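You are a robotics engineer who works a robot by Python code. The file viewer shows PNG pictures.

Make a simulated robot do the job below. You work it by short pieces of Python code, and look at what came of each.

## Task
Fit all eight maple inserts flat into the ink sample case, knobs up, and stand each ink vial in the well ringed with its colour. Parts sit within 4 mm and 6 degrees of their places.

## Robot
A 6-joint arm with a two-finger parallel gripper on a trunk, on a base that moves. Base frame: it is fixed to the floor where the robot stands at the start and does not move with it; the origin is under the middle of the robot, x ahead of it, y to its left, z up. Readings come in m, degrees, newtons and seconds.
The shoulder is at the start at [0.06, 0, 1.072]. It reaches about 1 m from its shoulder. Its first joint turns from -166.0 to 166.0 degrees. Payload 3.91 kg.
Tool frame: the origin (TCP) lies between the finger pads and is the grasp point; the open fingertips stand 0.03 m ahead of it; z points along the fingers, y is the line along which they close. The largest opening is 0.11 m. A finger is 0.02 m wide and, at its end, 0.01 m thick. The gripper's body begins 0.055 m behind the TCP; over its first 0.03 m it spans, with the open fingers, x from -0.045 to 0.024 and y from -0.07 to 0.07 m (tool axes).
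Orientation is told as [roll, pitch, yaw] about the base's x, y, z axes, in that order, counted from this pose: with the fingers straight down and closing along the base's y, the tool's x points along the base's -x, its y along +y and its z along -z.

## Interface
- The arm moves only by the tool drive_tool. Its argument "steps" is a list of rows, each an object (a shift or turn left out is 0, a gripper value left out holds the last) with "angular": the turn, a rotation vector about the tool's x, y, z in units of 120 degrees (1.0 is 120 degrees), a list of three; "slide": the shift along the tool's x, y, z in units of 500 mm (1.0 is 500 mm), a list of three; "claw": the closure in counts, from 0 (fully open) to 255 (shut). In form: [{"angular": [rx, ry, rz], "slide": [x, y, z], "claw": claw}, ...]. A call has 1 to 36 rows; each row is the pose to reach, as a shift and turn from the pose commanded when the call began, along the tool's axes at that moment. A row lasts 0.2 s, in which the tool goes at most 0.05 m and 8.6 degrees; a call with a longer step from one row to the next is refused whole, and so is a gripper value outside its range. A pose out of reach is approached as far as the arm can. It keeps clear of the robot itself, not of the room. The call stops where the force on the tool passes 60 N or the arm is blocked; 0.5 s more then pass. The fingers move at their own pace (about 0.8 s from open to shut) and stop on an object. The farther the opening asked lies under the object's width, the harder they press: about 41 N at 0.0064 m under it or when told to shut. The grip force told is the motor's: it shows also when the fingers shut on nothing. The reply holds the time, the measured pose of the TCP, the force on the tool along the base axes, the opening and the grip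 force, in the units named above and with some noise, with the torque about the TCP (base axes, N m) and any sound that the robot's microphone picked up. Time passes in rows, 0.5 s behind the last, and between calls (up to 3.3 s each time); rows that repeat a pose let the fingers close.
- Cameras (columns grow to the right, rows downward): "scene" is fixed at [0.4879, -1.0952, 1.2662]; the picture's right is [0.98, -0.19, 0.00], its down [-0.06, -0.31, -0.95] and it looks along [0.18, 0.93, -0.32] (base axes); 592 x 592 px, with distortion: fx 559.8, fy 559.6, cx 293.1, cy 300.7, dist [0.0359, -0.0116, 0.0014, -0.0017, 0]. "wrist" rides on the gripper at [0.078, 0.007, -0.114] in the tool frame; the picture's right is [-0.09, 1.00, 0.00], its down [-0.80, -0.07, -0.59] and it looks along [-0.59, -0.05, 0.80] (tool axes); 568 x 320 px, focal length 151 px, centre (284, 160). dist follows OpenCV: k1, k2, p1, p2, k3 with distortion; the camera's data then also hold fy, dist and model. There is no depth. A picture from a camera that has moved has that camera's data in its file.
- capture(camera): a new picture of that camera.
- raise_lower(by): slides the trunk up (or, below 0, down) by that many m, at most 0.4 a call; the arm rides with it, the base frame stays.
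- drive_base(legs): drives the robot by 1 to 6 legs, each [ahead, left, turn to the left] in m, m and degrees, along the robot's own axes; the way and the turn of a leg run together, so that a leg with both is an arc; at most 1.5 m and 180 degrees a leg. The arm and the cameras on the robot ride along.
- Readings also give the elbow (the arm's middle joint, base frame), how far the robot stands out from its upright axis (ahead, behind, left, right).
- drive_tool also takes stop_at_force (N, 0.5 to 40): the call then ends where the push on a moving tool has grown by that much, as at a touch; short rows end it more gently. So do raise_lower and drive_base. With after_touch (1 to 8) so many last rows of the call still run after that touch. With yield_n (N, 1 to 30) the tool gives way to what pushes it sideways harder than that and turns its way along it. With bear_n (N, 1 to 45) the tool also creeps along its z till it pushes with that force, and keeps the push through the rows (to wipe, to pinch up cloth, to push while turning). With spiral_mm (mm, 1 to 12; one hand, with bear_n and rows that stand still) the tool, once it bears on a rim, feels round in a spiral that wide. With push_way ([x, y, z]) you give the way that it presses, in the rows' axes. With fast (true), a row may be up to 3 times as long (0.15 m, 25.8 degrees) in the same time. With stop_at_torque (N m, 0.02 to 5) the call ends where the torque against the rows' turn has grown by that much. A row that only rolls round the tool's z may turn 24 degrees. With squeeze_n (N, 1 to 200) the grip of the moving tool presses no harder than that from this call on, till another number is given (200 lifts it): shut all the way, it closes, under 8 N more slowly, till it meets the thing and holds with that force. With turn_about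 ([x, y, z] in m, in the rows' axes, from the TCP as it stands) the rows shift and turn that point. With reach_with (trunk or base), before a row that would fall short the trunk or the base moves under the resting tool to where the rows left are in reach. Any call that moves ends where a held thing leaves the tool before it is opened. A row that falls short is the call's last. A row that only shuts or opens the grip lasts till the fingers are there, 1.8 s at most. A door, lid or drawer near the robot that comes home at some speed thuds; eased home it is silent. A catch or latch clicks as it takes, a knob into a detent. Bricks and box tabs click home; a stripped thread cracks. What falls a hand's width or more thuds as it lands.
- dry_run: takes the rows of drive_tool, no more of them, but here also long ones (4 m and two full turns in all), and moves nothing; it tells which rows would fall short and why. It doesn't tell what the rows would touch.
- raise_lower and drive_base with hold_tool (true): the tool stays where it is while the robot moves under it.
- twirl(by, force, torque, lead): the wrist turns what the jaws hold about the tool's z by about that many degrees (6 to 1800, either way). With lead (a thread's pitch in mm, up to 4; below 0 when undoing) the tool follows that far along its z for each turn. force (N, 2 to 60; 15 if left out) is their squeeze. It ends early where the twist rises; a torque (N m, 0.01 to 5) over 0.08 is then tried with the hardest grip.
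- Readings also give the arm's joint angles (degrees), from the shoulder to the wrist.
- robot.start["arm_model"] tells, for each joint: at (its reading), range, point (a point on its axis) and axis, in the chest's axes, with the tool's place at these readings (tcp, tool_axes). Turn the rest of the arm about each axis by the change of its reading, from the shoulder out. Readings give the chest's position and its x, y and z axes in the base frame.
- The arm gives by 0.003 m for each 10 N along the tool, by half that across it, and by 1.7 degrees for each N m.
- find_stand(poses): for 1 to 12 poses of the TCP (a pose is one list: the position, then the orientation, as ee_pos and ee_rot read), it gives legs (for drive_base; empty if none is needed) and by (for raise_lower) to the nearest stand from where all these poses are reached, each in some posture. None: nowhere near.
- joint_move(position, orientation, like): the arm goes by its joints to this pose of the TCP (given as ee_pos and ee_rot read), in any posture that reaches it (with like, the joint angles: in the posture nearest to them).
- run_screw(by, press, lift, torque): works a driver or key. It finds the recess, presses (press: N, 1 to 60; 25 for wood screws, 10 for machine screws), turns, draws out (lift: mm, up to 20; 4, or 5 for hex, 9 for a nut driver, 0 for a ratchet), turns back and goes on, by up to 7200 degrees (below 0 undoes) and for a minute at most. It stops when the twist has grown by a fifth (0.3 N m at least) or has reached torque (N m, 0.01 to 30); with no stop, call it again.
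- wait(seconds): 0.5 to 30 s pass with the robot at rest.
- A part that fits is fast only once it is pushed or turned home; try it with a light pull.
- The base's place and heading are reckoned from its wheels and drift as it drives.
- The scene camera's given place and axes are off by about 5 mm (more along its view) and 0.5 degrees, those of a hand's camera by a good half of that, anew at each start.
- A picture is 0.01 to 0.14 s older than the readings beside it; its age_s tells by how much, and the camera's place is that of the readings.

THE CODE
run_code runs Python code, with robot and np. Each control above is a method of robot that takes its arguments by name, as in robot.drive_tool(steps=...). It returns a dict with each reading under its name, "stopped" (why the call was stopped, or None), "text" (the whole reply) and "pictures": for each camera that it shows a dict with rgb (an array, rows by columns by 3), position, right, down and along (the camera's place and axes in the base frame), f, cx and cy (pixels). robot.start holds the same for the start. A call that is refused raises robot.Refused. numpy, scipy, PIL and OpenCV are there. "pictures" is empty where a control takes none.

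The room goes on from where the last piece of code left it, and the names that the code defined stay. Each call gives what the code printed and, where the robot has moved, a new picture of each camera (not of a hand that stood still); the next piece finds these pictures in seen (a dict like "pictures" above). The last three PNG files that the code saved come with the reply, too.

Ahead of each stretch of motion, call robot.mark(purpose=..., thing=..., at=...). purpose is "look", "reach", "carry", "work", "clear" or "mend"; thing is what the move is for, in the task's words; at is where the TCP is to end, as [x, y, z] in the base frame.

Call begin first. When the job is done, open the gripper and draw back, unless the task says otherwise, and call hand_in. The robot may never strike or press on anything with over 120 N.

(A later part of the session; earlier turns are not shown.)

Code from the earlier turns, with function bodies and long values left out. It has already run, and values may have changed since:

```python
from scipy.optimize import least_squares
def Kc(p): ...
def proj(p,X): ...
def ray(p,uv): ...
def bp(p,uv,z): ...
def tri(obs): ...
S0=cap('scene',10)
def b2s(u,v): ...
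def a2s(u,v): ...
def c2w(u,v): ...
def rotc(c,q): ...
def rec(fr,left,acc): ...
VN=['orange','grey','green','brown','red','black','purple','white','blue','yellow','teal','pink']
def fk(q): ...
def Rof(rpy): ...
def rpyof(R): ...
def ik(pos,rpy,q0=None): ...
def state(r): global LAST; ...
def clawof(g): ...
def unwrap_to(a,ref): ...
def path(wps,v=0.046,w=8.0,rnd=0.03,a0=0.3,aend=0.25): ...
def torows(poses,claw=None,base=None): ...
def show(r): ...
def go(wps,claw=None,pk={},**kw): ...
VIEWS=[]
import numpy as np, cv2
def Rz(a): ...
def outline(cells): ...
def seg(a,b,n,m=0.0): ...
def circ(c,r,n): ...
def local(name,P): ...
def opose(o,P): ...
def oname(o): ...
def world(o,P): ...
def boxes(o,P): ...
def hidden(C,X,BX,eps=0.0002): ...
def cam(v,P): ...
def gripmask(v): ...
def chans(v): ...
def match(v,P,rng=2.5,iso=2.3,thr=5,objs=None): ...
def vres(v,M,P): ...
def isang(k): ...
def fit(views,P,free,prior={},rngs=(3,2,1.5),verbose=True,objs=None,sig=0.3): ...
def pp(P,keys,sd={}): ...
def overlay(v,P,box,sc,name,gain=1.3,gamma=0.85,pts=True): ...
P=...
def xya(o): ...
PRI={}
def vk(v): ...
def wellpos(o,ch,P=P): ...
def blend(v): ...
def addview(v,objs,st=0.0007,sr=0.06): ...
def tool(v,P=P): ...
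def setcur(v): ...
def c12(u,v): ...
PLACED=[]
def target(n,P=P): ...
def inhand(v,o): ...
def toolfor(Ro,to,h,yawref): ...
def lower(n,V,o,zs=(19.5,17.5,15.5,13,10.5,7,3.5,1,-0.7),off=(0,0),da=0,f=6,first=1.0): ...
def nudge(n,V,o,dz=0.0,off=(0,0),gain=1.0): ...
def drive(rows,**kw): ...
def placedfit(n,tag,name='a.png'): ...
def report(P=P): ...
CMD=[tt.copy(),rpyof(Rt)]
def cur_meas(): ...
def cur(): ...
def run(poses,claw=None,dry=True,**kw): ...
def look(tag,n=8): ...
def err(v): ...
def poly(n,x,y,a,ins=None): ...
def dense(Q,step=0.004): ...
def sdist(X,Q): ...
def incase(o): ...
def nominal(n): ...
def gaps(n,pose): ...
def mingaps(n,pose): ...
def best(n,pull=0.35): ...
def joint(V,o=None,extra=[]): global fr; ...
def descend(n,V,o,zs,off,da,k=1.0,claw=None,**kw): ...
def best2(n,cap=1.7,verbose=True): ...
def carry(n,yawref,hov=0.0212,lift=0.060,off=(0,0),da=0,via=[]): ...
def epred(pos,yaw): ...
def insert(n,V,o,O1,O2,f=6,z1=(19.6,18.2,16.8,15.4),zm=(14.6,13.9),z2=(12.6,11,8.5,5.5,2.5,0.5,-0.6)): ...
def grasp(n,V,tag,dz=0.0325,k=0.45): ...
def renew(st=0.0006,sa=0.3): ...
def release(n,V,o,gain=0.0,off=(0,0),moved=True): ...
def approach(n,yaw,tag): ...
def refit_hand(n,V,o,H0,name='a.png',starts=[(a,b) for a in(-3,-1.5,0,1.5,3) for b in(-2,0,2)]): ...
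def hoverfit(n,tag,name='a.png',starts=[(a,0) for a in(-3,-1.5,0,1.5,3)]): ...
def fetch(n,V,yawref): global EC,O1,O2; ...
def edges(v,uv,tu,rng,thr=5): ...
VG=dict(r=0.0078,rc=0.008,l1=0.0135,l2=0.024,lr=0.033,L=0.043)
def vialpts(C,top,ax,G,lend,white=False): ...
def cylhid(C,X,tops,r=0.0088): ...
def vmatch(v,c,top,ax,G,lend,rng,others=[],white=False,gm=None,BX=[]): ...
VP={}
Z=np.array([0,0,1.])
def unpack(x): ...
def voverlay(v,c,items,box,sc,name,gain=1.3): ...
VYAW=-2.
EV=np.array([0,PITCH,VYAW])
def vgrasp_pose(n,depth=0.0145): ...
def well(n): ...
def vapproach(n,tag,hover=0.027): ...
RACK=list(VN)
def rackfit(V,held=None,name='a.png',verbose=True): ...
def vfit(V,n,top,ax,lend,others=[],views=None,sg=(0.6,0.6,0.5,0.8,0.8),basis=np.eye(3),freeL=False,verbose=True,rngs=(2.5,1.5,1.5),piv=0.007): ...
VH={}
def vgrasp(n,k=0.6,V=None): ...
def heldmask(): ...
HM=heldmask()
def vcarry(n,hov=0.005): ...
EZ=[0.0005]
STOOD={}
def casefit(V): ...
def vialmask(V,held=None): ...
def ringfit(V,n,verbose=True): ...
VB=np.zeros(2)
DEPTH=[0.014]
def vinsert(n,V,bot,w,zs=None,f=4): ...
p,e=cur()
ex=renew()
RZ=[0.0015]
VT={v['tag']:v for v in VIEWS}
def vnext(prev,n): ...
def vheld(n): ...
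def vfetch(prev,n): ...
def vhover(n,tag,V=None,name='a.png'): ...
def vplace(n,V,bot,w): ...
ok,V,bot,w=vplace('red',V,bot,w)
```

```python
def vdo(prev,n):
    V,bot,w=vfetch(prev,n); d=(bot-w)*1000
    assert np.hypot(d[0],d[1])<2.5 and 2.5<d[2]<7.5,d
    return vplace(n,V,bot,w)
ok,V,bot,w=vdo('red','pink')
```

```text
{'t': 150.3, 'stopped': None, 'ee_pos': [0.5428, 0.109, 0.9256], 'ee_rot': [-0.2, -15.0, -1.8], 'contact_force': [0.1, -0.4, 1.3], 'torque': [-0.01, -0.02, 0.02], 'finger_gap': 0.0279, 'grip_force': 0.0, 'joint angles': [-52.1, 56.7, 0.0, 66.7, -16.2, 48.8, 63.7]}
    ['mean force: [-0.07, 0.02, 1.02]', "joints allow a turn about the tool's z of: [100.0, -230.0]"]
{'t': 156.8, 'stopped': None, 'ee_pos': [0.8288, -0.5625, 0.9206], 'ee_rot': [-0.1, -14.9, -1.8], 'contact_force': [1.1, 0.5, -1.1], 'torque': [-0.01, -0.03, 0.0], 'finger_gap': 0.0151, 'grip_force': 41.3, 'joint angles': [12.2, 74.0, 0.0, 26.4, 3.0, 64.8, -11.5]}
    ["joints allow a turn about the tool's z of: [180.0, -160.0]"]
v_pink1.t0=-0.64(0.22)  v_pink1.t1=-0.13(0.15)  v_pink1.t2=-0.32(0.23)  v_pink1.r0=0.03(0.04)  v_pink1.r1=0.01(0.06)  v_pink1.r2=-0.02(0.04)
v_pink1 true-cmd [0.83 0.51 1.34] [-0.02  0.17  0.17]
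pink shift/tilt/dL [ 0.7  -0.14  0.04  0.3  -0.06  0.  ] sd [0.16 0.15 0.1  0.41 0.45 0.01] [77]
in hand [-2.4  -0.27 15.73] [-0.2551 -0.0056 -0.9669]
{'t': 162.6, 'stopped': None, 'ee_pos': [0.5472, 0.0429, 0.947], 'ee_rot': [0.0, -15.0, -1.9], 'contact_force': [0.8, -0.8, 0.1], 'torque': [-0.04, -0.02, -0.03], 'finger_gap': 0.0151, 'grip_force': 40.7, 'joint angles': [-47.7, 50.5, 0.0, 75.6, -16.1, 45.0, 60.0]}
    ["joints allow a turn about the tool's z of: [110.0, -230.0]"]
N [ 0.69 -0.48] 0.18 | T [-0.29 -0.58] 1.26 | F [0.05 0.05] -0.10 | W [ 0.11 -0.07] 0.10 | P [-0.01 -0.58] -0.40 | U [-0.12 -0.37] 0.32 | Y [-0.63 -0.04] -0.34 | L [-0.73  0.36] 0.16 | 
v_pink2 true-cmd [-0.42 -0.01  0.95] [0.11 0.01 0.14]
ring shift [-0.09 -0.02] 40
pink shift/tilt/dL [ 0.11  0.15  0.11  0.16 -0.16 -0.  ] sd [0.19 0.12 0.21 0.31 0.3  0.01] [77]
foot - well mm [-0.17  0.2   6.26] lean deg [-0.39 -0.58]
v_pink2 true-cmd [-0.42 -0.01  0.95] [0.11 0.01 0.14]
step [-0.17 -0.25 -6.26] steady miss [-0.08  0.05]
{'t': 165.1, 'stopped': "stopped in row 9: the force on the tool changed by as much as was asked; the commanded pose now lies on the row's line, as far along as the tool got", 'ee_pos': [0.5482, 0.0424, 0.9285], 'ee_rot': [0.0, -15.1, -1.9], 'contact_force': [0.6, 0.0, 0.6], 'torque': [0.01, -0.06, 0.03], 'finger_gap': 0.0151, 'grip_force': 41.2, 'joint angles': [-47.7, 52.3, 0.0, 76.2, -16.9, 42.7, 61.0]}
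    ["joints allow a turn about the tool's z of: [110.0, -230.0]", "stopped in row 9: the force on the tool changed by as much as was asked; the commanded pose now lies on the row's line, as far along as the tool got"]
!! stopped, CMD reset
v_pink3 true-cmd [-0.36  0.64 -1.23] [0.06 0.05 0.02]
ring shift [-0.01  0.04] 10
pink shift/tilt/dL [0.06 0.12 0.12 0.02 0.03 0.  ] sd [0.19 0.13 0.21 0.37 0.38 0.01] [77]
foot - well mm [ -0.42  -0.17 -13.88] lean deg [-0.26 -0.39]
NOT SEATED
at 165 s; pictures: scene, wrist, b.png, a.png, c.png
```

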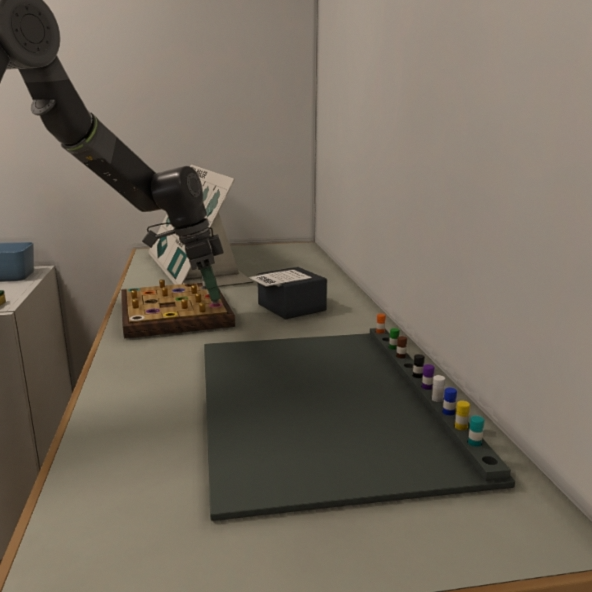

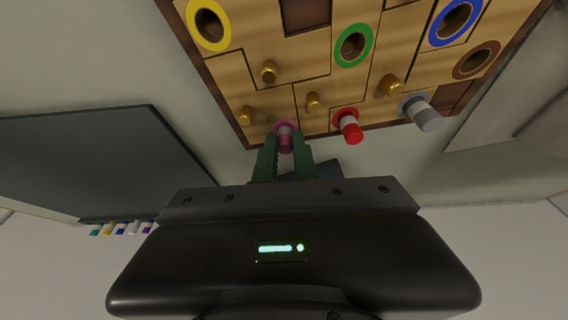

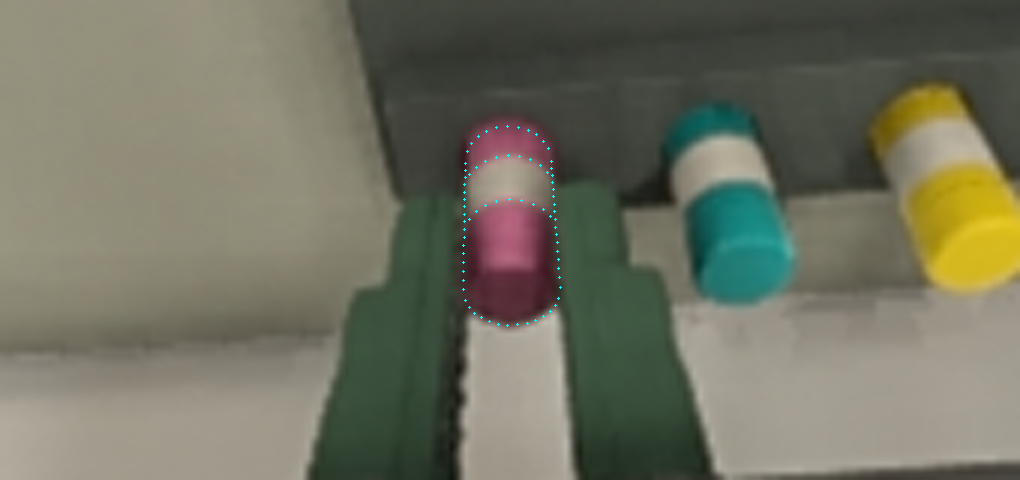

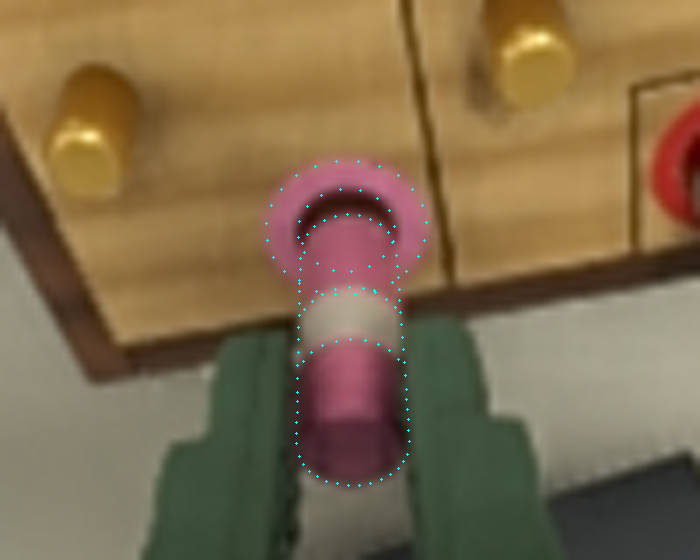

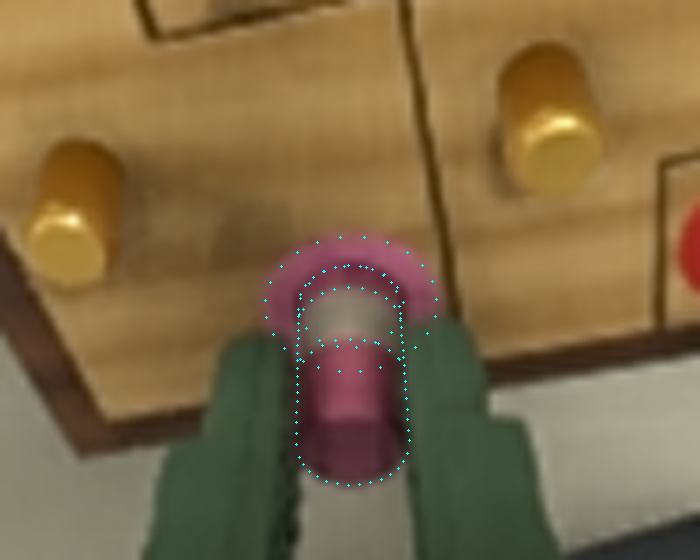

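```python
VT={v['tag']:v for v in VIEWS}
CMD[0]=np.r_[VT['v_pink2']['cmd'][0][:2]+[-0.00017,-0.00025],tool(V)[1][2]-0.0003]; CMD[1]=EV.copy()
def vinsert(n,V,bot,w,zs=None,f=4):
    d,de=err(V); ep,_=epred(CMD[0],CMD[1][2]); tgt=CMD[0]+(w-bot)+np.r_[d[:2]-ep+VB,0.6*(d[2]-0.0001)]; h=(bot-w)[2]*1000
    zs=zs or [z for z in(3.6,2.0,0.6,-0.8,-2.6) if z<h-0.5]+[-6,-9.5,-12.2,-DEPTH[0]*1000]
    print('step',((tgt-CMD[0])*1000).round(2),'steady miss',(ep*1000).round(2))
    robot.mark(purpose='carry',thing='%s ink vial'%n,at=list(map(float,tgt-[0,0,DEPTH[0]])))
    r=run([(tgt+[0,0,z/1000],EV) for z in zs],dry=False,stop_at_force=f)
    if r['stopped']: CMD[0][:2]=tgt[:2]; CMD[1]=EV.copy()
    return r
def vplace(n,V,bot,w):
    r=vinsert(n,V,bot,w)
    V,bot,w=vhover(n,'v_%s3'%n,name='c.png'); V['noerr']=True
    if r['stopped']: CMD[0][2]=tool(V)[1][2]-0.0003
    ok=(bot-w)[2]<-0.013
    print('SEATED' if ok else 'NOT SEATED'); return ok,V,bot,w
DEPTH[0]=0.0145; EZ[0]=0.0001
# poster's side edge, for the hand's room over the brown well
c=cam(S0,P); A=np.array([0.482,0.26,0.852]); B=bp(c,[b2s(245,520)],0.852)[0]; u=(B-A)/np.linalg.norm(B-A); d=ray(c,b2s(668,143))[0]; T=c['position']+d*((A-c['position'])@u)/(d@u); print(B,T, A+(T-A)*(0.98-0.852)/(T[2]-0.852))
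ok,V,bot,w=vdo('pink','brown')
```

```text
[0.3931314  0.66373515 0.852     ] [0.62478181 0.29142857 1.11484757] [0.55153107 0.27530491 0.98      ]
{'t': 165.8, 'stopped': None, 'ee_pos': [0.5485, 0.0427, 0.9283], 'ee_rot': [-0.1, -15.0, -1.9], 'contact_force': [-0.2, 0.6, -0.9], 'torque': [-0.03, 0.05, -0.01], 'finger_gap': 0.0276, 'grip_force': 0.0, 'joint angles': [-47.7, 52.3, 0.0, 76.0, -16.8, 42.9, 60.9]}
    ['mean force: [0.26, 0.09, 0.06]', "joints allow a turn about the tool's z of: [110.0, -230.0]"]
{'t': 170.3, 'stopped': None, 'ee_pos': [0.8393, -0.2591, 0.9207], 'ee_rot': [-0.1, -15.0, -1.9], 'contact_force': [0.2, 0.4, 0.2], 'torque': [0.0, 0.0, -0.01], 'finger_gap': 0.0148, 'grip_force': 41.2, 'joint angles': [-11.5, 70.8, 0.0, 34.7, -3.9, 59.8, 14.8]}
    ["joints allow a turn about the tool's z of: [150.0, -180.0]"]
v_brown1.t0=-0.65(0.15)  v_brown1.t1=-0.69(0.16)  v_brown1.t2=0.09(0.15)  v_brown1.r0=-0.01(0.03)  v_brown1.r1=0.00(0.06)  v_brown1.r2=-0.07(0.03)
v_brown1 true-cmd [-0.5  -0.58  1.8 ] [0.05 0.12 0.06]
brown shift/tilt/dL [ 0.   -0.96 -0.02  0.37  0.09  0.  ] sd [0.16 0.12 0.1  0.39 0.43 0.01] [77]
in hand [-2.5  -0.33 16.25] [-0.2587 -0.0056 -0.966 ]
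{'t': 175.0, 'stopped': None, 'ee_pos': [0.4993, 0.201, 0.948], 'ee_rot': [-0.1, -15.0, -1.9], 'contact_force': [0.0, -0.2, -0.8], 'torque': [0.01, 0.0, 0.0], 'finger_gap': 0.0148, 'grip_force': 40.9, 'joint angles': [-60.0, 59.9, 0.0, 55.4, -15.5, 58.3, 69.2]}
    ["joints allow a turn about the tool's z of: [100.0, -240.0]"]
N [ 0.68 -0.72] 0.26 | T [-0.41 -0.66] 1.24 | F [ 0.02 -0.1 ] -0.03 | W [ 0.27 -0.49] 0.24 | P [-0.04 -0.9 ] -0.35 | U [-0.13 -0.67] 0.37 | Y [-0.53 -0.08] -0.37 | L [-0.54  0.24] 0.03 | 
v_brown2 true-cmd [-1.    0.48  1.02] [-0.07  0.01  0.15]
ring shift [ 0.07 -0.13] 32
brown shift/tilt/dL [ 0.12 -0.08 -0.06  0.13 -0.13 -0.  ] sd [0.19 0.11 0.2  0.33 0.36 0.01] [77]
foot - well mm [-1.16  0.56  5.87] lean deg [-0.13 -0.38]
v_brown2 true-cmd [-1.    0.48  1.02] [-0.07  0.01  0.15]
step [ 0.5  -0.41 -5.31] steady miss [-0.33  0.33]
{'t': 177.1, 'stopped': None, 'ee_pos': [0.4997, 0.1998, 0.928], 'ee_rot': [-0.1, -15.0, -1.9], 'contact_force': [0.8, 0.1, 0.1], 'torque': [0.0, -0.02, 0.05], 'finger_gap': 0.0148, 'grip_force': 41.1, 'joint angles': [-59.9, 61.3, 0.0, 56.1, -15.9, 56.3, 69.8]}
    ["joints allow a turn about the tool's z of: [100.0, -240.0]"]
v_brown3 true-cmd [-0.52 -0.17  1.36] [-0.01 -0.01  0.17]
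ring shift [-0.02  0.04] 11
brown shift/tilt/dL [ 0.12 -0.01  0.07  0.18  0.04  0.  ] sd [0.19 0.12 0.22 0.34 0.38 0.01] [77]
foot - well mm [ -0.19  -0.5  -13.49] lean deg [ 0.01 -0.49]
SEATED
at 177 s; pictures: scene, wrist, b.png, a.png, c.png
```

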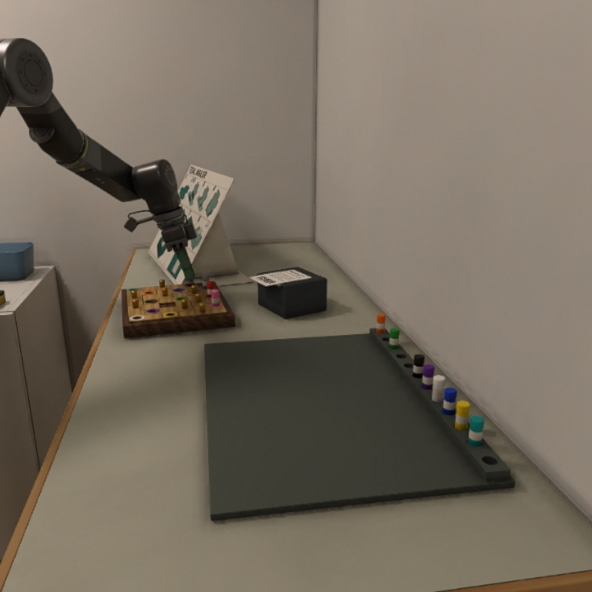

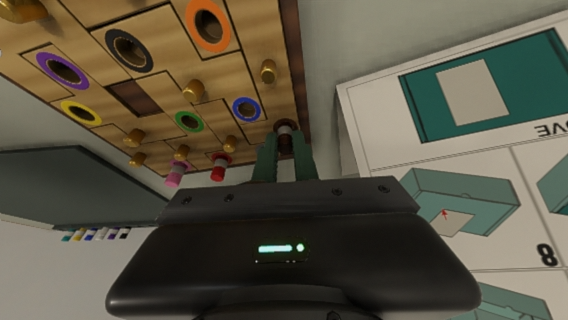

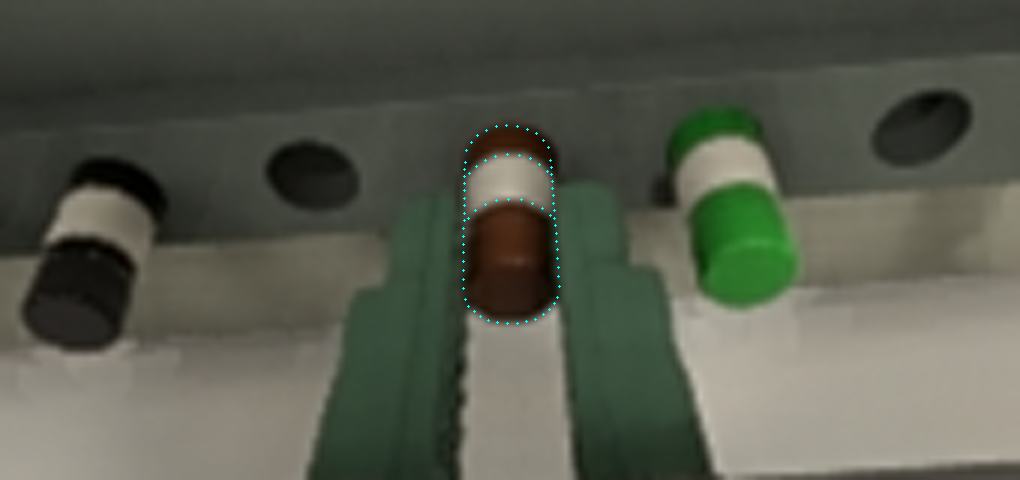

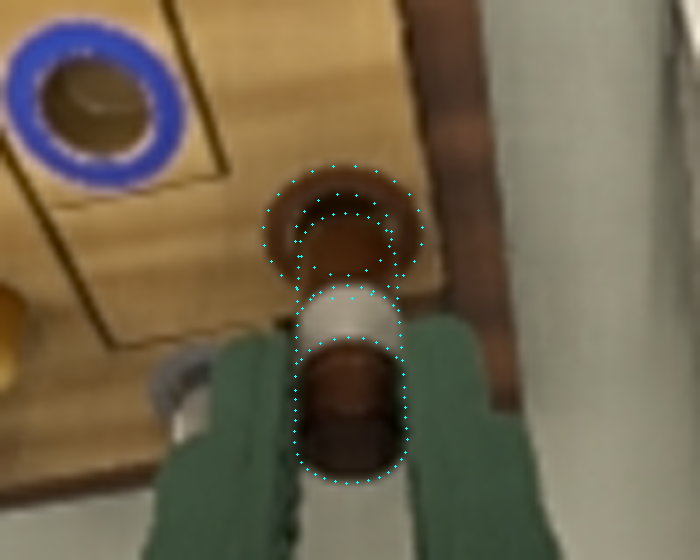

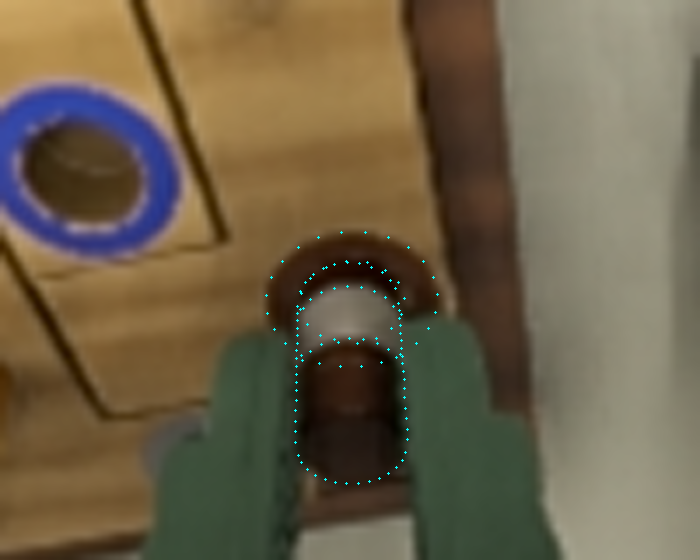

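```python
VT={v['tag']:v for v in VIEWS}; v=VT['v_brown1']; c=cam(v,P); hx_=np.array([0.009,0.871,0.])
def holepts(n,h): return circ([VP[n][0]+h[2],VP[n][1],h[1]],h[0],28)
def hmatch(v,c,n,h,rng,gm):
    X,T=holepts(n,h); uv=proj(c,X); tu=proj(c,X+T*1e-4)-uv; tu/=np.linalg.norm(tu,axis=1)[:,None]
    ok=(((X-c['position'])@c['along'])>0.03)&(uv[:,0]>4)&(uv[:,0]<563)&(uv[:,1]>4)&(uv[:,1]<315)&~cylhid(c['position'],X,[VP[m] for m in RACK])
    ok[ok]=gm[np.round(uv[ok,1]).astype(int),np.round(uv[ok,0]).astype(int)]==0
    if ok.sum()<3: return None
    m,nr,w=edges(v,uv[ok],tu[ok],rng,thr=3); return np.nonzero(ok)[0],m,nr,w
for rng in(2.5,1.5):
    M=[(n,hmatch(v,c,n,hx_,rng,gripmask(v))) for n in('red','grey')]
    hx_=least_squares(lambda h:np.r_[np.concatenate([m[3]*((proj(c,holepts(n,h)[0][m[0]])-m[1])*m[2]).sum(1) for n,m in M]),h[2]/0.001*0.3],hx_,x_scale=0.001,loss='cauchy',f_scale=0.3).x
print(hx_); HOLE=hx_
def rackfit(V,held=None,name='a.png',verbose=True):
    keys=vk(V); gm=gripmask(V); ns=[n for n in RACK if n!=held]; sg=np.array([PRI[k][1] for k in keys]); x=np.array([P[k] for k in keys])
    for rng in(3,2,1.5):
        c=cam(V,P); M=[(n,vmatch(V,c,VP[n],Z,VG,VG['lr'],rng,[VP[m] for m in RACK if m!=n],n=='white',gm)) for n in ns]+[(n,hmatch(V,c,n,HOLE,rng,gm)) for n in VN if n not in RACK]; M=[(n,m) for n,m in M if m]
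        def f(x):
            P.update(zip(keys,map(float,x))); c=cam(V,P)
            r0=np.concatenate([((proj(c,(vialpts(c['position'],VP[n],Z,VG,VG['lr']) if n in RACK else holepts(n,HOLE))[0][m[0]])-m[1])*m[2]).sum(1) for n,m in M]); w=np.concatenate([m[3] for n,m in M]); s_=0.2*rng
            return np.r_[w*np.sign(r0)*np.sqrt(np.log1p((r0/s_)**2))*s_/0.3*0.5,x/sg]
        oo=least_squares(f,x,x_scale=sg); x=oo.x; f(x)
    pp(P,keys,dict(zip(keys,np.sqrt(np.diag(np.linalg.inv(oo.jac.T@oo.jac))))))
EZ[0]=0.0005; DEPTH[0]=0.0147
ok,V,bot,w=vdo('brown','blue')
```

```text
[8.66255266e-03 8.70820328e-01 4.00452225e-04]
{'t': 177.8, 'stopped': None, 'ee_pos': [0.501, 0.1997, 0.9264], 'ee_rot': [-0.2, -15.0, -1.8], 'contact_force': [-0.6, -0.2, 0.3], 'torque': [-0.01, 0.01, -0.01], 'finger_gap': 0.0279, 'grip_force': 0.0, 'joint angles': [-59.9, 61.5, 0.0, 55.9, -15.9, 56.3, 69.7]}
    ['mean force: [0.08, -0.13, 0.6]', "joints allow a turn about the tool's z of: [100.0, -240.0]"]
{'t': 184.2, 'stopped': None, 'ee_pos': [0.8317, -0.4494, 0.9192], 'ee_rot': [-0.1, -14.9, -1.9], 'contact_force': [0.3, 0.8, -0.3], 'torque': [-0.01, -0.01, 0.02], 'finger_gap': 0.0148, 'grip_force': 40.7, 'joint angles': [3.4, 70.3, 0.0, 35.2, 0.5, 59.5, -1.9]}
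    ["joints allow a turn about the tool's z of: [170.0, -170.0]"]
v_blue1.t0=-0.19(0.15)  v_blue1.t1=-0.28(0.14)  v_blue1.t2=-0.71(0.15)  v_blue1.r0=0.01(0.03)  v_blue1.r1=-0.00(0.06)  v_blue1.r2=0.01(0.03)
v_blue1 true-cmd [-0.3   0.24  0.06] [0.01 0.06 0.08]
blue shift/tilt/dL [-0.48 -0.33 -0.06  0.23 -0.03 -0.  ] sd [0.16 0.12 0.1  0.4  0.44 0.01] [77]
in hand [-2.53 -0.36 14.33] [-0.2573 -0.0039 -0.9663]
{'t': 190.1, 'stopped': None, 'ee_pos': [0.4729, 0.165, 0.9458], 'ee_rot': [-0.2, -14.9, -1.8], 'contact_force': [0.1, 1.0, -0.1], 'torque': [0.01, 0.0, 0.01], 'finger_gap': 0.0148, 'grip_force': 40.4, 'joint angles': [-60.4, 54.9, 0.0, 66.6, -16.7, 52.5, 71.6]}
    ["joints allow a turn about the tool's z of: [100.0, -240.0]"]
N [ 0.58 -0.82] 0.31 | T [-0.37 -0.65] 1.24 | F [-0.22 -0.17] 0.03 | W [ 0.09 -0.65] 0.24 | P [-0.13 -1.11] -0.31 | U [-0.38 -0.88] 0.36 | Y [-0.55 -0.05] -0.40 | L [-0.45  0.32] 0.06 | 
v_blue2 true-cmd [-0.19 -0.29  1.13] [-0.01  0.17  0.13]
ring shift [0.14 0.04] 42
blue shift/tilt/dL [ 0.04 -0.06 -0.17  0.13 -0.12 -0.  ] sd [0.19 0.12 0.21 0.35 0.37 0.01] [77]
foot - well mm [-0.05 -0.37  5.44] lean deg [-0.05 -0.35]
v_blue2 true-cmd [-0.19 -0.29  1.13] [-0.01  0.17  0.13]
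step [ 0.03  0.02 -4.83] steady miss [-0.17  0.06]
{'t': 192.9, 'stopped': "stopped in row 9: the force on the tool changed by as much as was asked; the commanded pose now lies on the row's line, as far along as the tool got", 'ee_pos': [0.4743, 0.166, 0.9269], 'ee_rot': [-0.2, -14.9, -1.9], 'contact_force': [-0.3, -0.1, 0.2], 'torque': [0.02, 0.0, -0.03], 'finger_gap': 0.0148, 'grip_force': 40.6, 'joint angles': [-60.4, 56.6, 0.0, 66.8, -17.0, 50.7, 72.2]}
    ["joints allow a turn about the tool's z of: [100.0, -240.0]", "stopped in row 9: the force on the tool changed by as much as was asked; the commanded pose now lies on the row's line, as far along as the tool got"]
!! stopped, CMD reset
v_blue3 true-cmd [0.55 0.16 0.05] [-0.04  0.24  0.14]
ring shift [0.12 0.03] 11
blue shift/tilt/dL [ 0.01  0.02 -0.14  0.25  0.02  0.  ] sd [0.19 0.12 0.21 0.35 0.38 0.01] [77]
foot - well mm [  0.55   0.25 -13.11] lean deg [ 0.17 -0.44]
SEATED
at 193 s; pictures: scene, wrist, b.png, a.png, c.png
```

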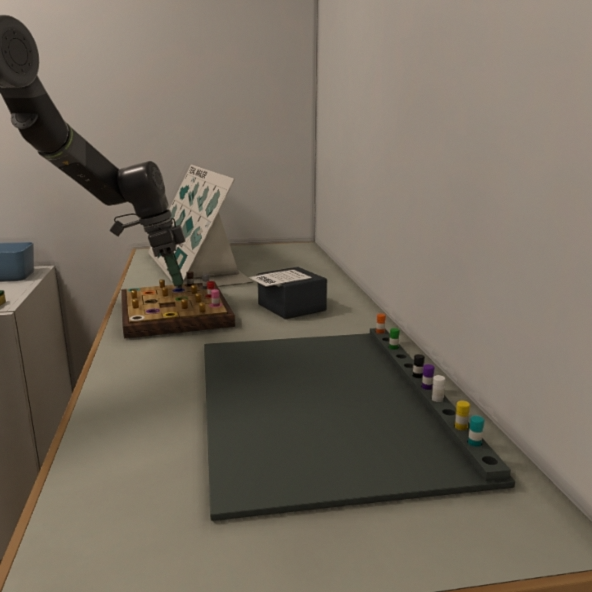

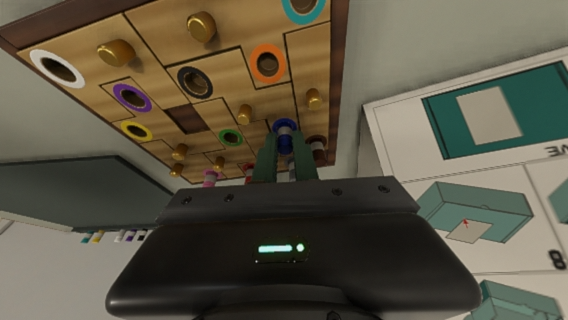

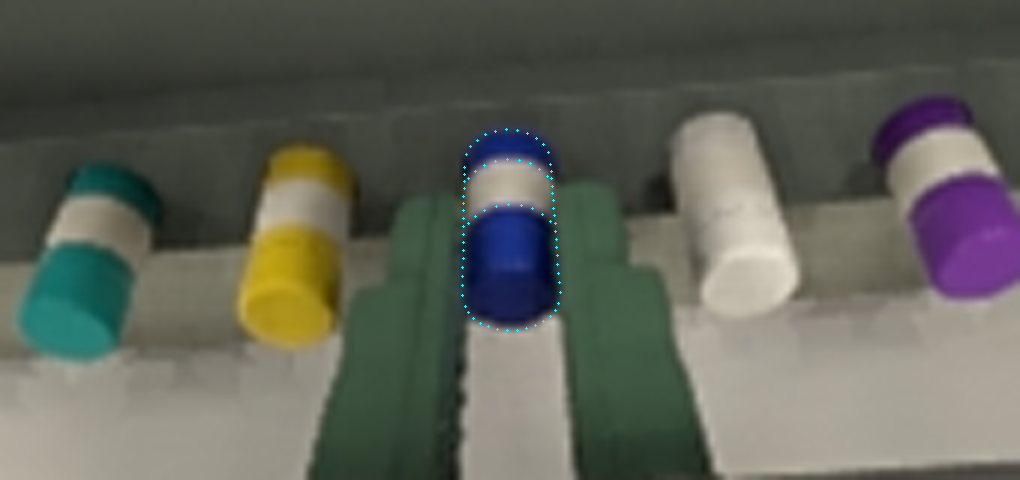

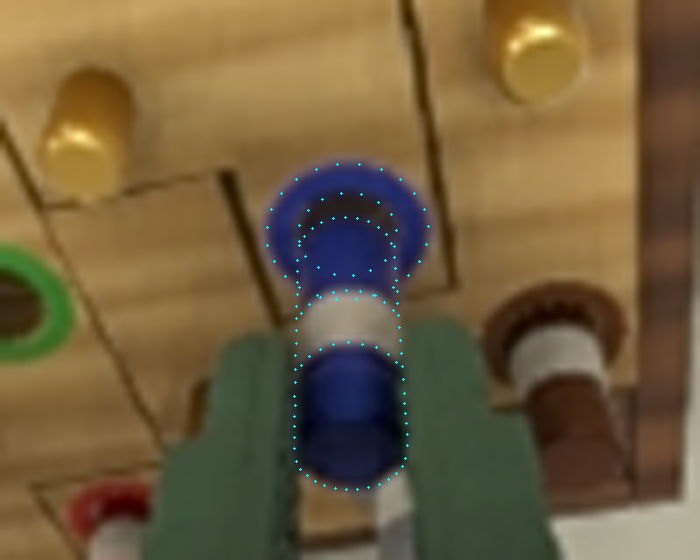

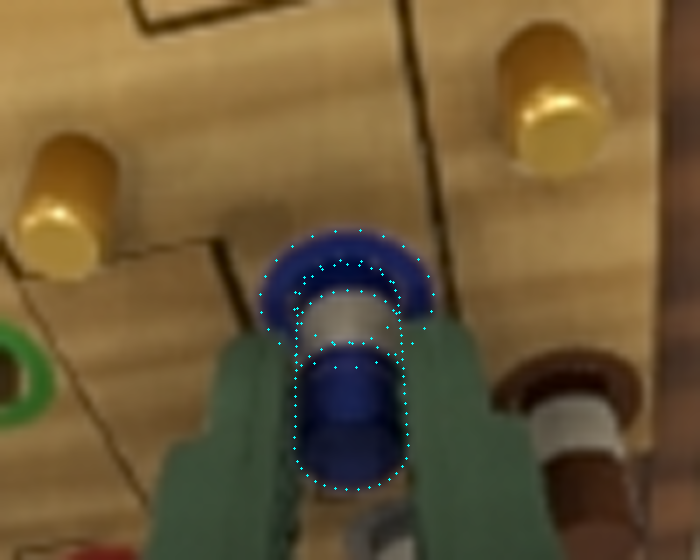

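```python
DEPTH[0]=0.0145; EZ[0]=0.0007
ok,V,bot,w=vdo('blue','green')
```

```text
{'t': 193.6, 'stopped': None, 'ee_pos': [0.4732, 0.1658, 0.9264], 'ee_rot': [-0.2, -15.3, -1.9], 'contact_force': [0.0, 0.9, 0.1], 'torque': [-0.01, 0.02, 0.01], 'finger_gap': 0.0278, 'grip_force': 0.1, 'joint angles': [-60.6, 56.5, 0.0, 67.1, -17.7, 50.5, 72.9]}
    ['mean force: [-0.04, 0.13, 0.09]', "joints allow a turn about the tool's z of: [100.0, -240.0]"]
{'t': 198.6, 'stopped': None, 'ee_pos': [0.8426, -0.2191, 0.9195], 'ee_rot': [-0.1, -15.2, -1.8], 'contact_force': [-0.2, -0.3, 0.0], 'torque': [-0.01, 0.0, -0.02], 'finger_gap': 0.0149, 'grip_force': 40.6, 'joint angles': [-14.5, 72.3, 0.0, 31.9, -4.8, 61.3, 18.0]}
    ["joints allow a turn about the tool's z of: [150.0, -190.0]"]
v_green1.t0=-0.35(0.16)  v_green1.t1=-0.79(0.15)  v_green1.t2=-0.17(0.16)  v_green1.r0=0.01(0.03)  v_green1.r1=0.01(0.06)  v_green1.r2=-0.08(0.03)
v_green1 true-cmd [0.65 0.67 1.12] [-0.   -0.02  0.13]
green shift/tilt/dL [ 0.02  0.4  -0.01 -0.19  0.01  0.  ] sd [0.15 0.11 0.1  0.39 0.45 0.01] [77]
in hand [-1.14 -0.43 15.42] [-0.2592  0.0033 -0.9658]
{'t': 202.9, 'stopped': None, 'ee_pos': [0.4808, 0.1003, 0.9469], 'ee_rot': [-0.1, -15.2, -1.8], 'contact_force': [-0.4, 0.3, -0.1], 'torque': [0.0, -0.01, 0.01], 'finger_gap': 0.0149, 'grip_force': 41.0, 'joint angles': [-56.5, 50.1, 0.0, 76.9, -17.9, 46.3, 69.8]}
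    ["joints allow a turn about the tool's z of: [100.0, -240.0]"]
N [ 0.62 -0.77] 0.28 | T [-0.29 -0.68] 1.22 | F [-0.16 -0.14] -0.00 | W [ 0.22 -0.33] 0.09 | P [-0.12 -1.07] -0.33 | U [-0.34 -0.79] 0.42 | Y [-0.67  0.04] -0.29 | L [-0.56  0.47] 0.15 | 
v_green2 true-cmd [ 0.83 -1.27  0.62] [-0.11 -0.11  0.24]
ring shift [ 0.01 -0.  ] 41
green shift/tilt/dL [ 0.08 -0.    0.07 -0.24 -0.01 -0.  ] sd [0.19 0.12 0.22 0.34 0.35 0.01] [77]
foot - well mm [ 1.04 -1.7   4.99] lean deg [-0.09  0.54]
v_green2 true-cmd [ 0.83 -1.27  0.62] [-0.11 -0.11  0.24]
step [-0.46  0.8  -4.69] steady miss [ 0.26 -0.37]
{'t': 205.5, 'stopped': "stopped in row 9: the force on the tool changed by as much as was asked; the commanded pose now lies on the row's line, as far along as the tool got", 'ee_pos': [0.4801, 0.1025, 0.9279], 'ee_rot': [-0.1, -15.3, -1.8], 'contact_force': [0.1, 0.0, 1.9], 'torque': [0.01, -0.07, -0.03], 'finger_gap': 0.0149, 'grip_force': 41.0, 'joint angles': [-56.7, 51.9, 0.0, 77.3, -18.7, 44.3, 71.1]}
    ["joints allow a turn about the tool's z of: [100.0, -240.0]", "stopped in row 9: the force on the tool changed by as much as was asked; the commanded pose now lies on the row's line, as far along as the tool got"]
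!! stopped, CMD reset
v_green3 true-cmd [-0.14 -0.16 -0.18] [-0.13 -0.12  0.22]
ring shift [ 0.05 -0.02] 12
green shift/tilt/dL [ 0.04 -0.04 -0.01 -0.    0.04  0.  ] sd [0.19 0.11 0.21 0.33 0.37 0.01] [77]
foot - well mm [ -0.51   0.32 -13.6 ] lean deg [-0.05  0.32]
SEATED
at 205 s; pictures: scene, wrist, b.png, a.png, c.png
```

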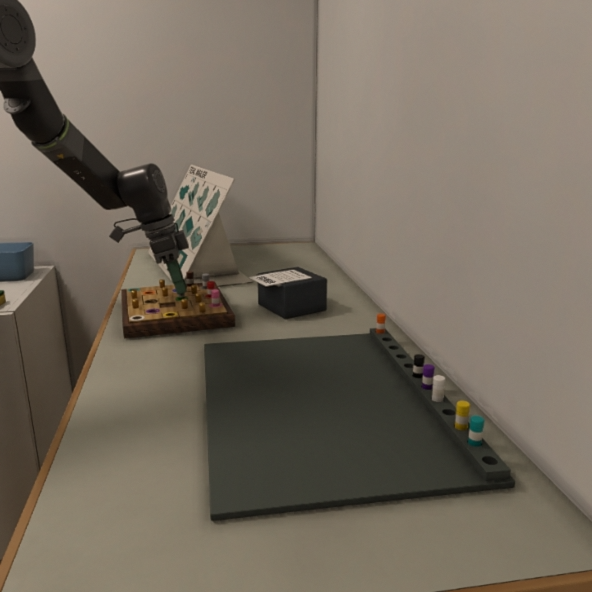

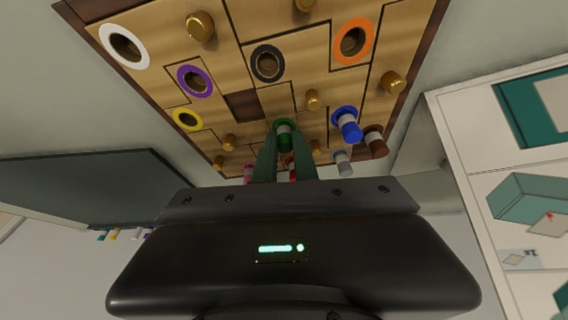

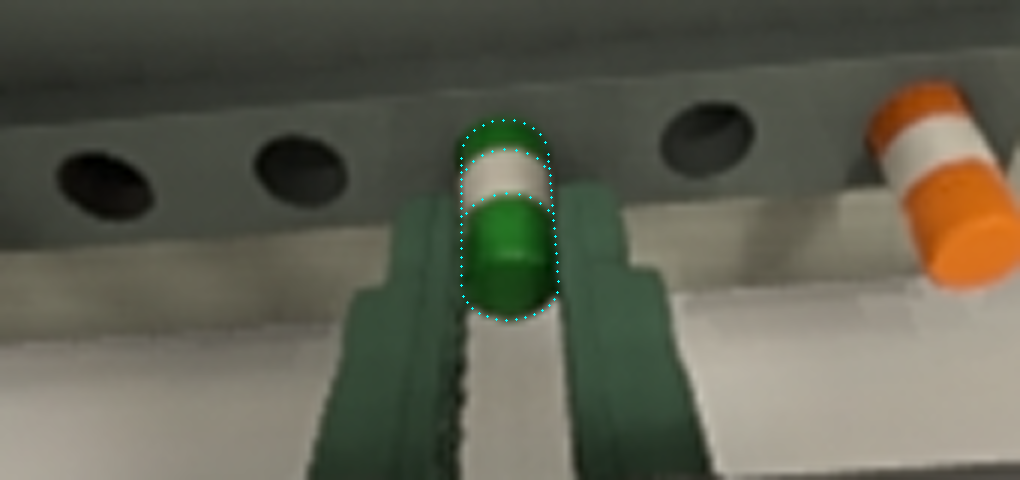

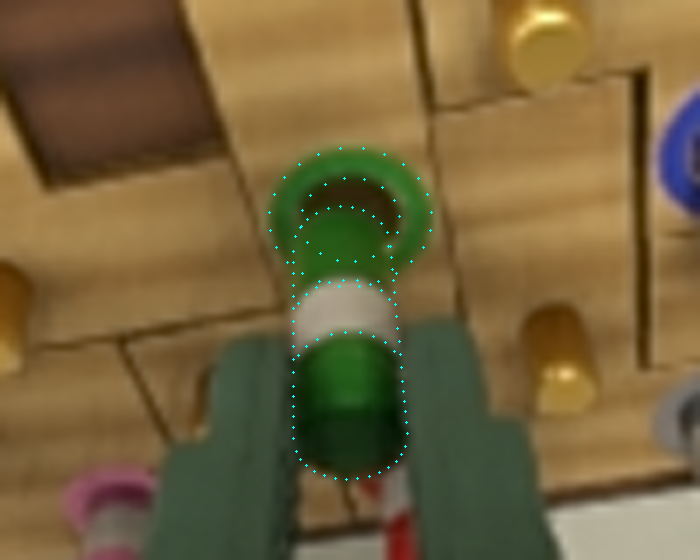

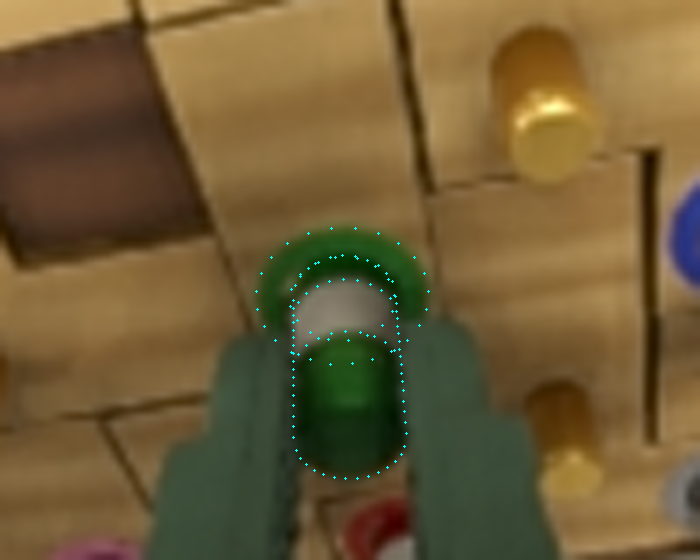

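```python
DEPTH[0]=0.0143
ok,V,bot,w=vdo('green','yellow')
```

```text
{'t': 206.0, 'stopped': None, 'ee_pos': [0.4793, 0.1024, 0.9264], 'ee_rot': [-0.2, -15.2, -1.8], 'contact_force': [0.3, 0.1, 0.0], 'torque': [0.02, -0.01, -0.03], 'finger_gap': 0.028, 'grip_force': 0.0, 'joint angles': [-56.6, 52.0, 0.0, 77.3, -18.6, 44.3, 71.0]}
    ['mean force: [0.14, 0.09, 0.54]', "joints allow a turn about the tool's z of: [100.0, -240.0]"]
{'t': 212.2, 'stopped': None, 'ee_pos': [0.8313, -0.4879, 0.9205], 'ee_rot': [-0.1, -15.1, -1.8], 'contact_force': [0.1, 1.1, 0.6], 'torque': [0.01, 0.0, 0.03], 'finger_gap': 0.0147, 'grip_force': 41.9, 'joint angles': [6.4, 71.2, 0.0, 33.0, 1.3, 60.6, -5.2]}
    ["joints allow a turn about the tool's z of: [170.0, -160.0]"]
v_yellow1.t0=0.01(0.17)  v_yellow1.t1=0.16(0.15)  v_yellow1.t2=-0.57(0.17)  v_yellow1.r0=-0.03(0.03)  v_yellow1.r1=-0.01(0.06)  v_yellow1.r2=-0.10(0.04)
v_yellow1 true-cmd [ 0.88 -0.67  0.03] [-0.09  0.11  0.1 ]
yellow shift/tilt/dL [ 0.26 -0.78  0.02  0.2   0.26  0.  ] sd [0.18 0.18 0.1  0.41 0.44 0.01] [77]
in hand [-1.9   0.15 14.42] [-0.2615 -0.0047 -0.9652]
{'t': 217.8, 'stopped': None, 'ee_pos': [0.4551, 0.004, 0.9443], 'ee_rot': [-0.1, -15.2, -1.8], 'contact_force': [0.6, -0.1, -1.0], 'torque': [-0.02, 0.06, 0.0], 'finger_gap': 0.0147, 'grip_force': 41.3, 'joint angles': [-52.4, 42.3, 0.0, 94.6, -21.1, 36.0, 70.4]}
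    ["joints allow a turn about the tool's z of: [100.0, -240.0]"]
N [ 0.8  -0.65] 0.22 | T [-0.27 -0.66] 1.23 | F [-0.    0.11] -0.01 | W [ 0.49 -0.06] 0.05 | P [-0.11 -0.81] -0.29 | U [-0.19 -0.55] 0.53 | Y [-0.36  0.21] -0.32 | L [-0.57  0.55] 0.14 | 
v_yellow2 true-cmd [ 0.26  0.76 -0.57] [-0.17  0.03  0.21]
ring shift [-0.1   0.04] 32
yellow shift/tilt/dL [ 0.19 -0.09  0.19  0.12 -0.27 -0.  ] sd [0.19 0.14 0.24 0.3  0.32 0.01] [77]
foot - well mm [0.35 0.41 3.91] lean deg [-0.09 -0.24]
v_yellow2 true-cmd [ 0.26  0.76 -0.57] [-0.17  0.03  0.21]
step [-0.32  0.13 -4.32] steady miss [0.23 0.21]
{'t': 219.6, 'stopped': None, 'ee_pos': [0.4561, 0.004, 0.928], 'ee_rot': [-0.1, -15.1, -1.8], 'contact_force': [-0.4, 0.0, 1.9], 'torque': [-0.01, 0.02, -0.01], 'finger_gap': 0.0147, 'grip_force': 41.0, 'joint angles': [-52.3, 44.1, 0.0, 95.2, -22.3, 33.8, 71.8]}
    ["joints allow a turn about the tool's z of: [100.0, -240.0]"]
v_yellow3 true-cmd [1.23 0.36 1.32] [-0.17  0.01  0.22]
ring shift [ 0.04 -0.05] 13
yellow shift/tilt/dL [-0.12 -0.13 -0.1   0.04  0.21  0.  ] sd [0.21 0.15 0.23 0.37 0.39 0.01] [77]
foot - well mm [  0.24   0.14 -13.1 ] lean deg [ 0.38 -0.15]
SEATED
at 220 s; pictures: scene, wrist, b.png, a.png, c.png
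```

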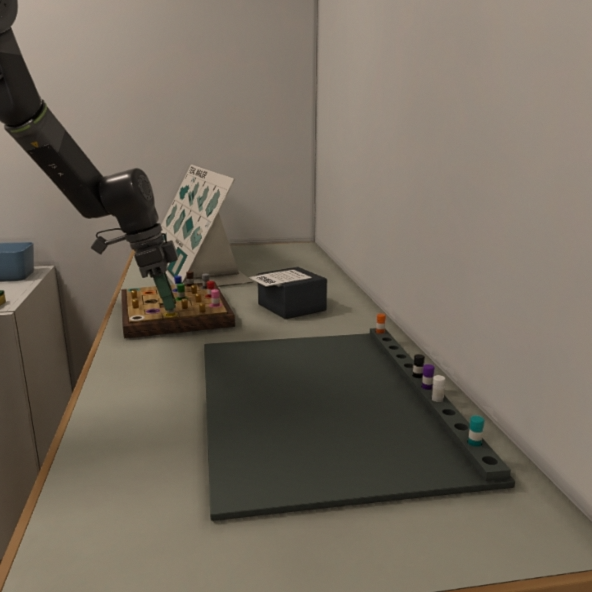

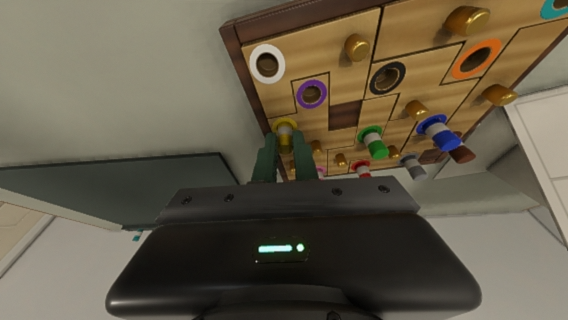

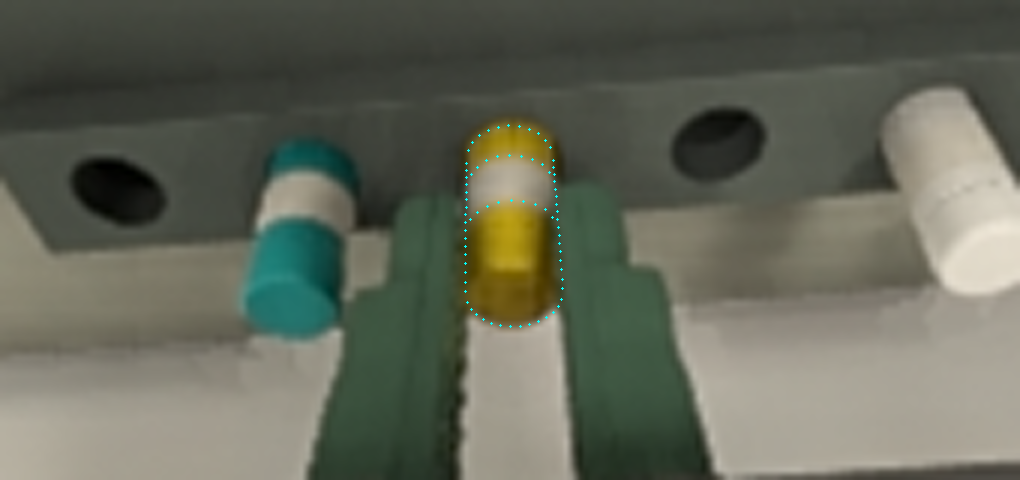

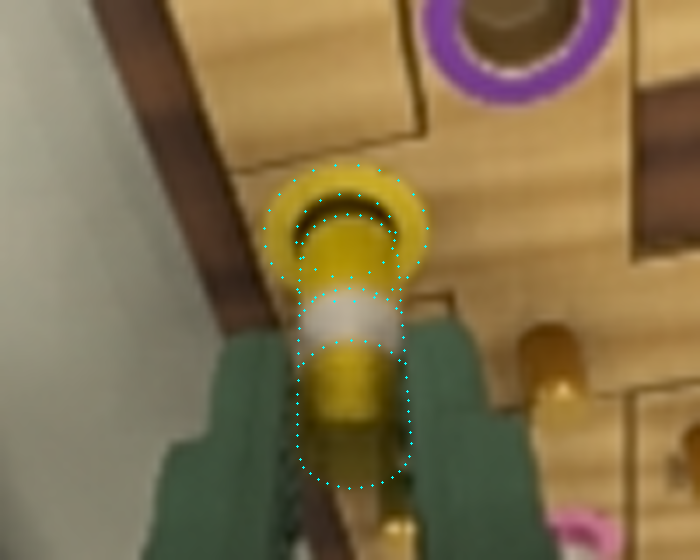

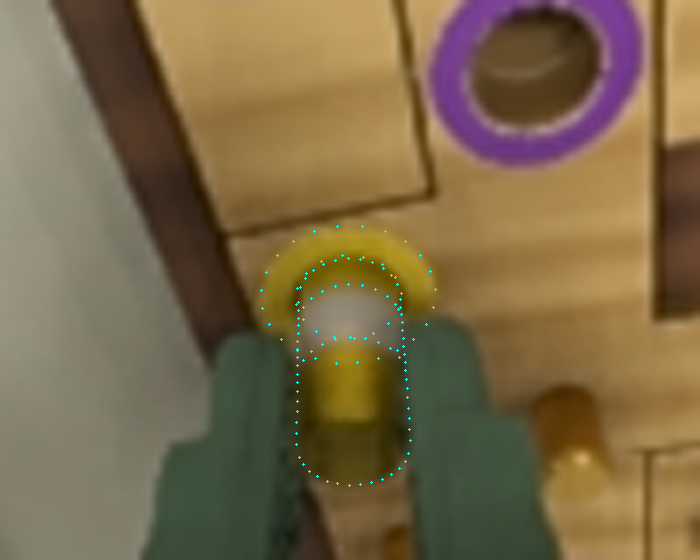

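```python
EZ[0]=0.0003
ok,V,bot,w=vdo('yellow','orange')
```

```text
{'t': 220.7, 'stopped': None, 'ee_pos': [0.4564, 0.0034, 0.9258], 'ee_rot': [-0.2, -15.1, -1.8], 'contact_force': [1.1, 0.5, 0.2], 'torque': [-0.03, 0.01, -0.03], 'finger_gap': 0.028, 'grip_force': 0.1, 'joint angles': [-52.3, 44.3, 0.0, 95.2, -22.4, 33.6, 71.9]}
    ['mean force: [0.14, -0.22, 1.4]', "joints allow a turn about the tool's z of: [100.0, -240.0]"]
{'t': 225.1, 'stopped': None, 'ee_pos': [0.8455, -0.1455, 0.9195], 'ee_rot': [0.4, -15.0, -2.0], 'contact_force': [-0.2, 0.1, 0.4], 'torque': [0.0, 0.01, 0.0], 'finger_gap': 0.015, 'grip_force': 40.1, 'joint angles': [-19.9, 75.7, 0.0, 24.5, -5.7, 65.7, 23.3]}
    ["joints allow a turn about the tool's z of: [140.0, -190.0]"]
v_orange1.t0=-0.64(0.25)  v_orange1.t1=1.51(0.20)  v_orange1.t2=1.15(0.27)  v_orange1.r0=0.06(0.04)  v_orange1.r1=-0.02(0.06)  v_orange1.r2=-0.07(0.04)
v_orange1 true-cmd [0.44 0.83 1.38] [0.33 0.1  0.07]
orange shift/tilt/dL [-0.3   0.63 -0.02 -0.18  0.08  0.  ] sd [0.15 0.12 0.1  0.39 0.44 0.01] [77]
in hand [-1.04 -0.26 15.95] [-0.2583  0.0087 -0.966 ]
{'t': 229.6, 'stopped': None, 'ee_pos': [0.4101, 0.1607, 0.9469], 'ee_rot': [0.1, -15.2, -1.9], 'contact_force': [0.0, -0.3, 0.2], 'torque': [0.01, 0.0, -0.01], 'finger_gap': 0.015, 'grip_force': 40.8, 'joint angles': [-65.5, 50.8, 0.0, 75.5, -18.6, 49.0, 79.0]}
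    ["joints allow a turn about the tool's z of: [90.0, -250.0]"]
N [ 0.82 -0.75] 0.26 | T [-0.27 -0.65] 1.23 | F [0.02 0.06] 0.07 | W [ 0.61 -0.26] 0.12 | P [-0.11 -0.87] -0.28 | U [-0.36 -0.93] 0.58 | Y [-0.47  0.04] -0.12 | L [-0.57  0.59] 0.15 | 
v_orange2 true-cmd [ 0.74 -0.03 -0.03] [ 0.05 -0.27  0.19]
ring shift [-0.04 -0.03] 43
orange shift/tilt/dL [ 0.03 -0.01  0.1  -0.1   0.   -0.  ] sd [0.19 0.12 0.22 0.29 0.31 0.01] [77]
foot - well mm [1.28 0.03 4.79] lean deg [-0.29  0.56]
v_orange2 true-cmd [ 0.74 -0.03 -0.03] [ 0.05 -0.27  0.19]
step [-0.85 -0.06 -4.87] steady miss [0.31 0.01]
{'t': 231.7, 'stopped': None, 'ee_pos': [0.4093, 0.1596, 0.9286], 'ee_rot': [0.1, -15.5, -2.0], 'contact_force': [0.9, -0.6, 2.4], 'torque': [0.0, -0.06, 0.02], 'finger_gap': 0.015, 'grip_force': 41.1, 'joint angles': [-65.7, 52.4, 0.0, 76.4, -19.5, 46.7, 80.3]}
    ["joints allow a turn about the tool's z of: [90.0, -250.0]"]
v_orange3 true-cmd [ 0.07 -0.55  0.62] [ 0.11 -0.36  0.16]
ring shift [ 0.   -0.01] 13
orange shift/tilt/dL [ 0.   -0.05 -0.03  0.07  0.04  0.  ] sd [0.19 0.11 0.21 0.34 0.37 0.01] [77]
foot - well mm [ -0.25  -0.44 -13.84] lean deg [-0.34  0.33]
SEATED
at 232 s; pictures: scene, wrist, b.png, a.png, c.png
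```

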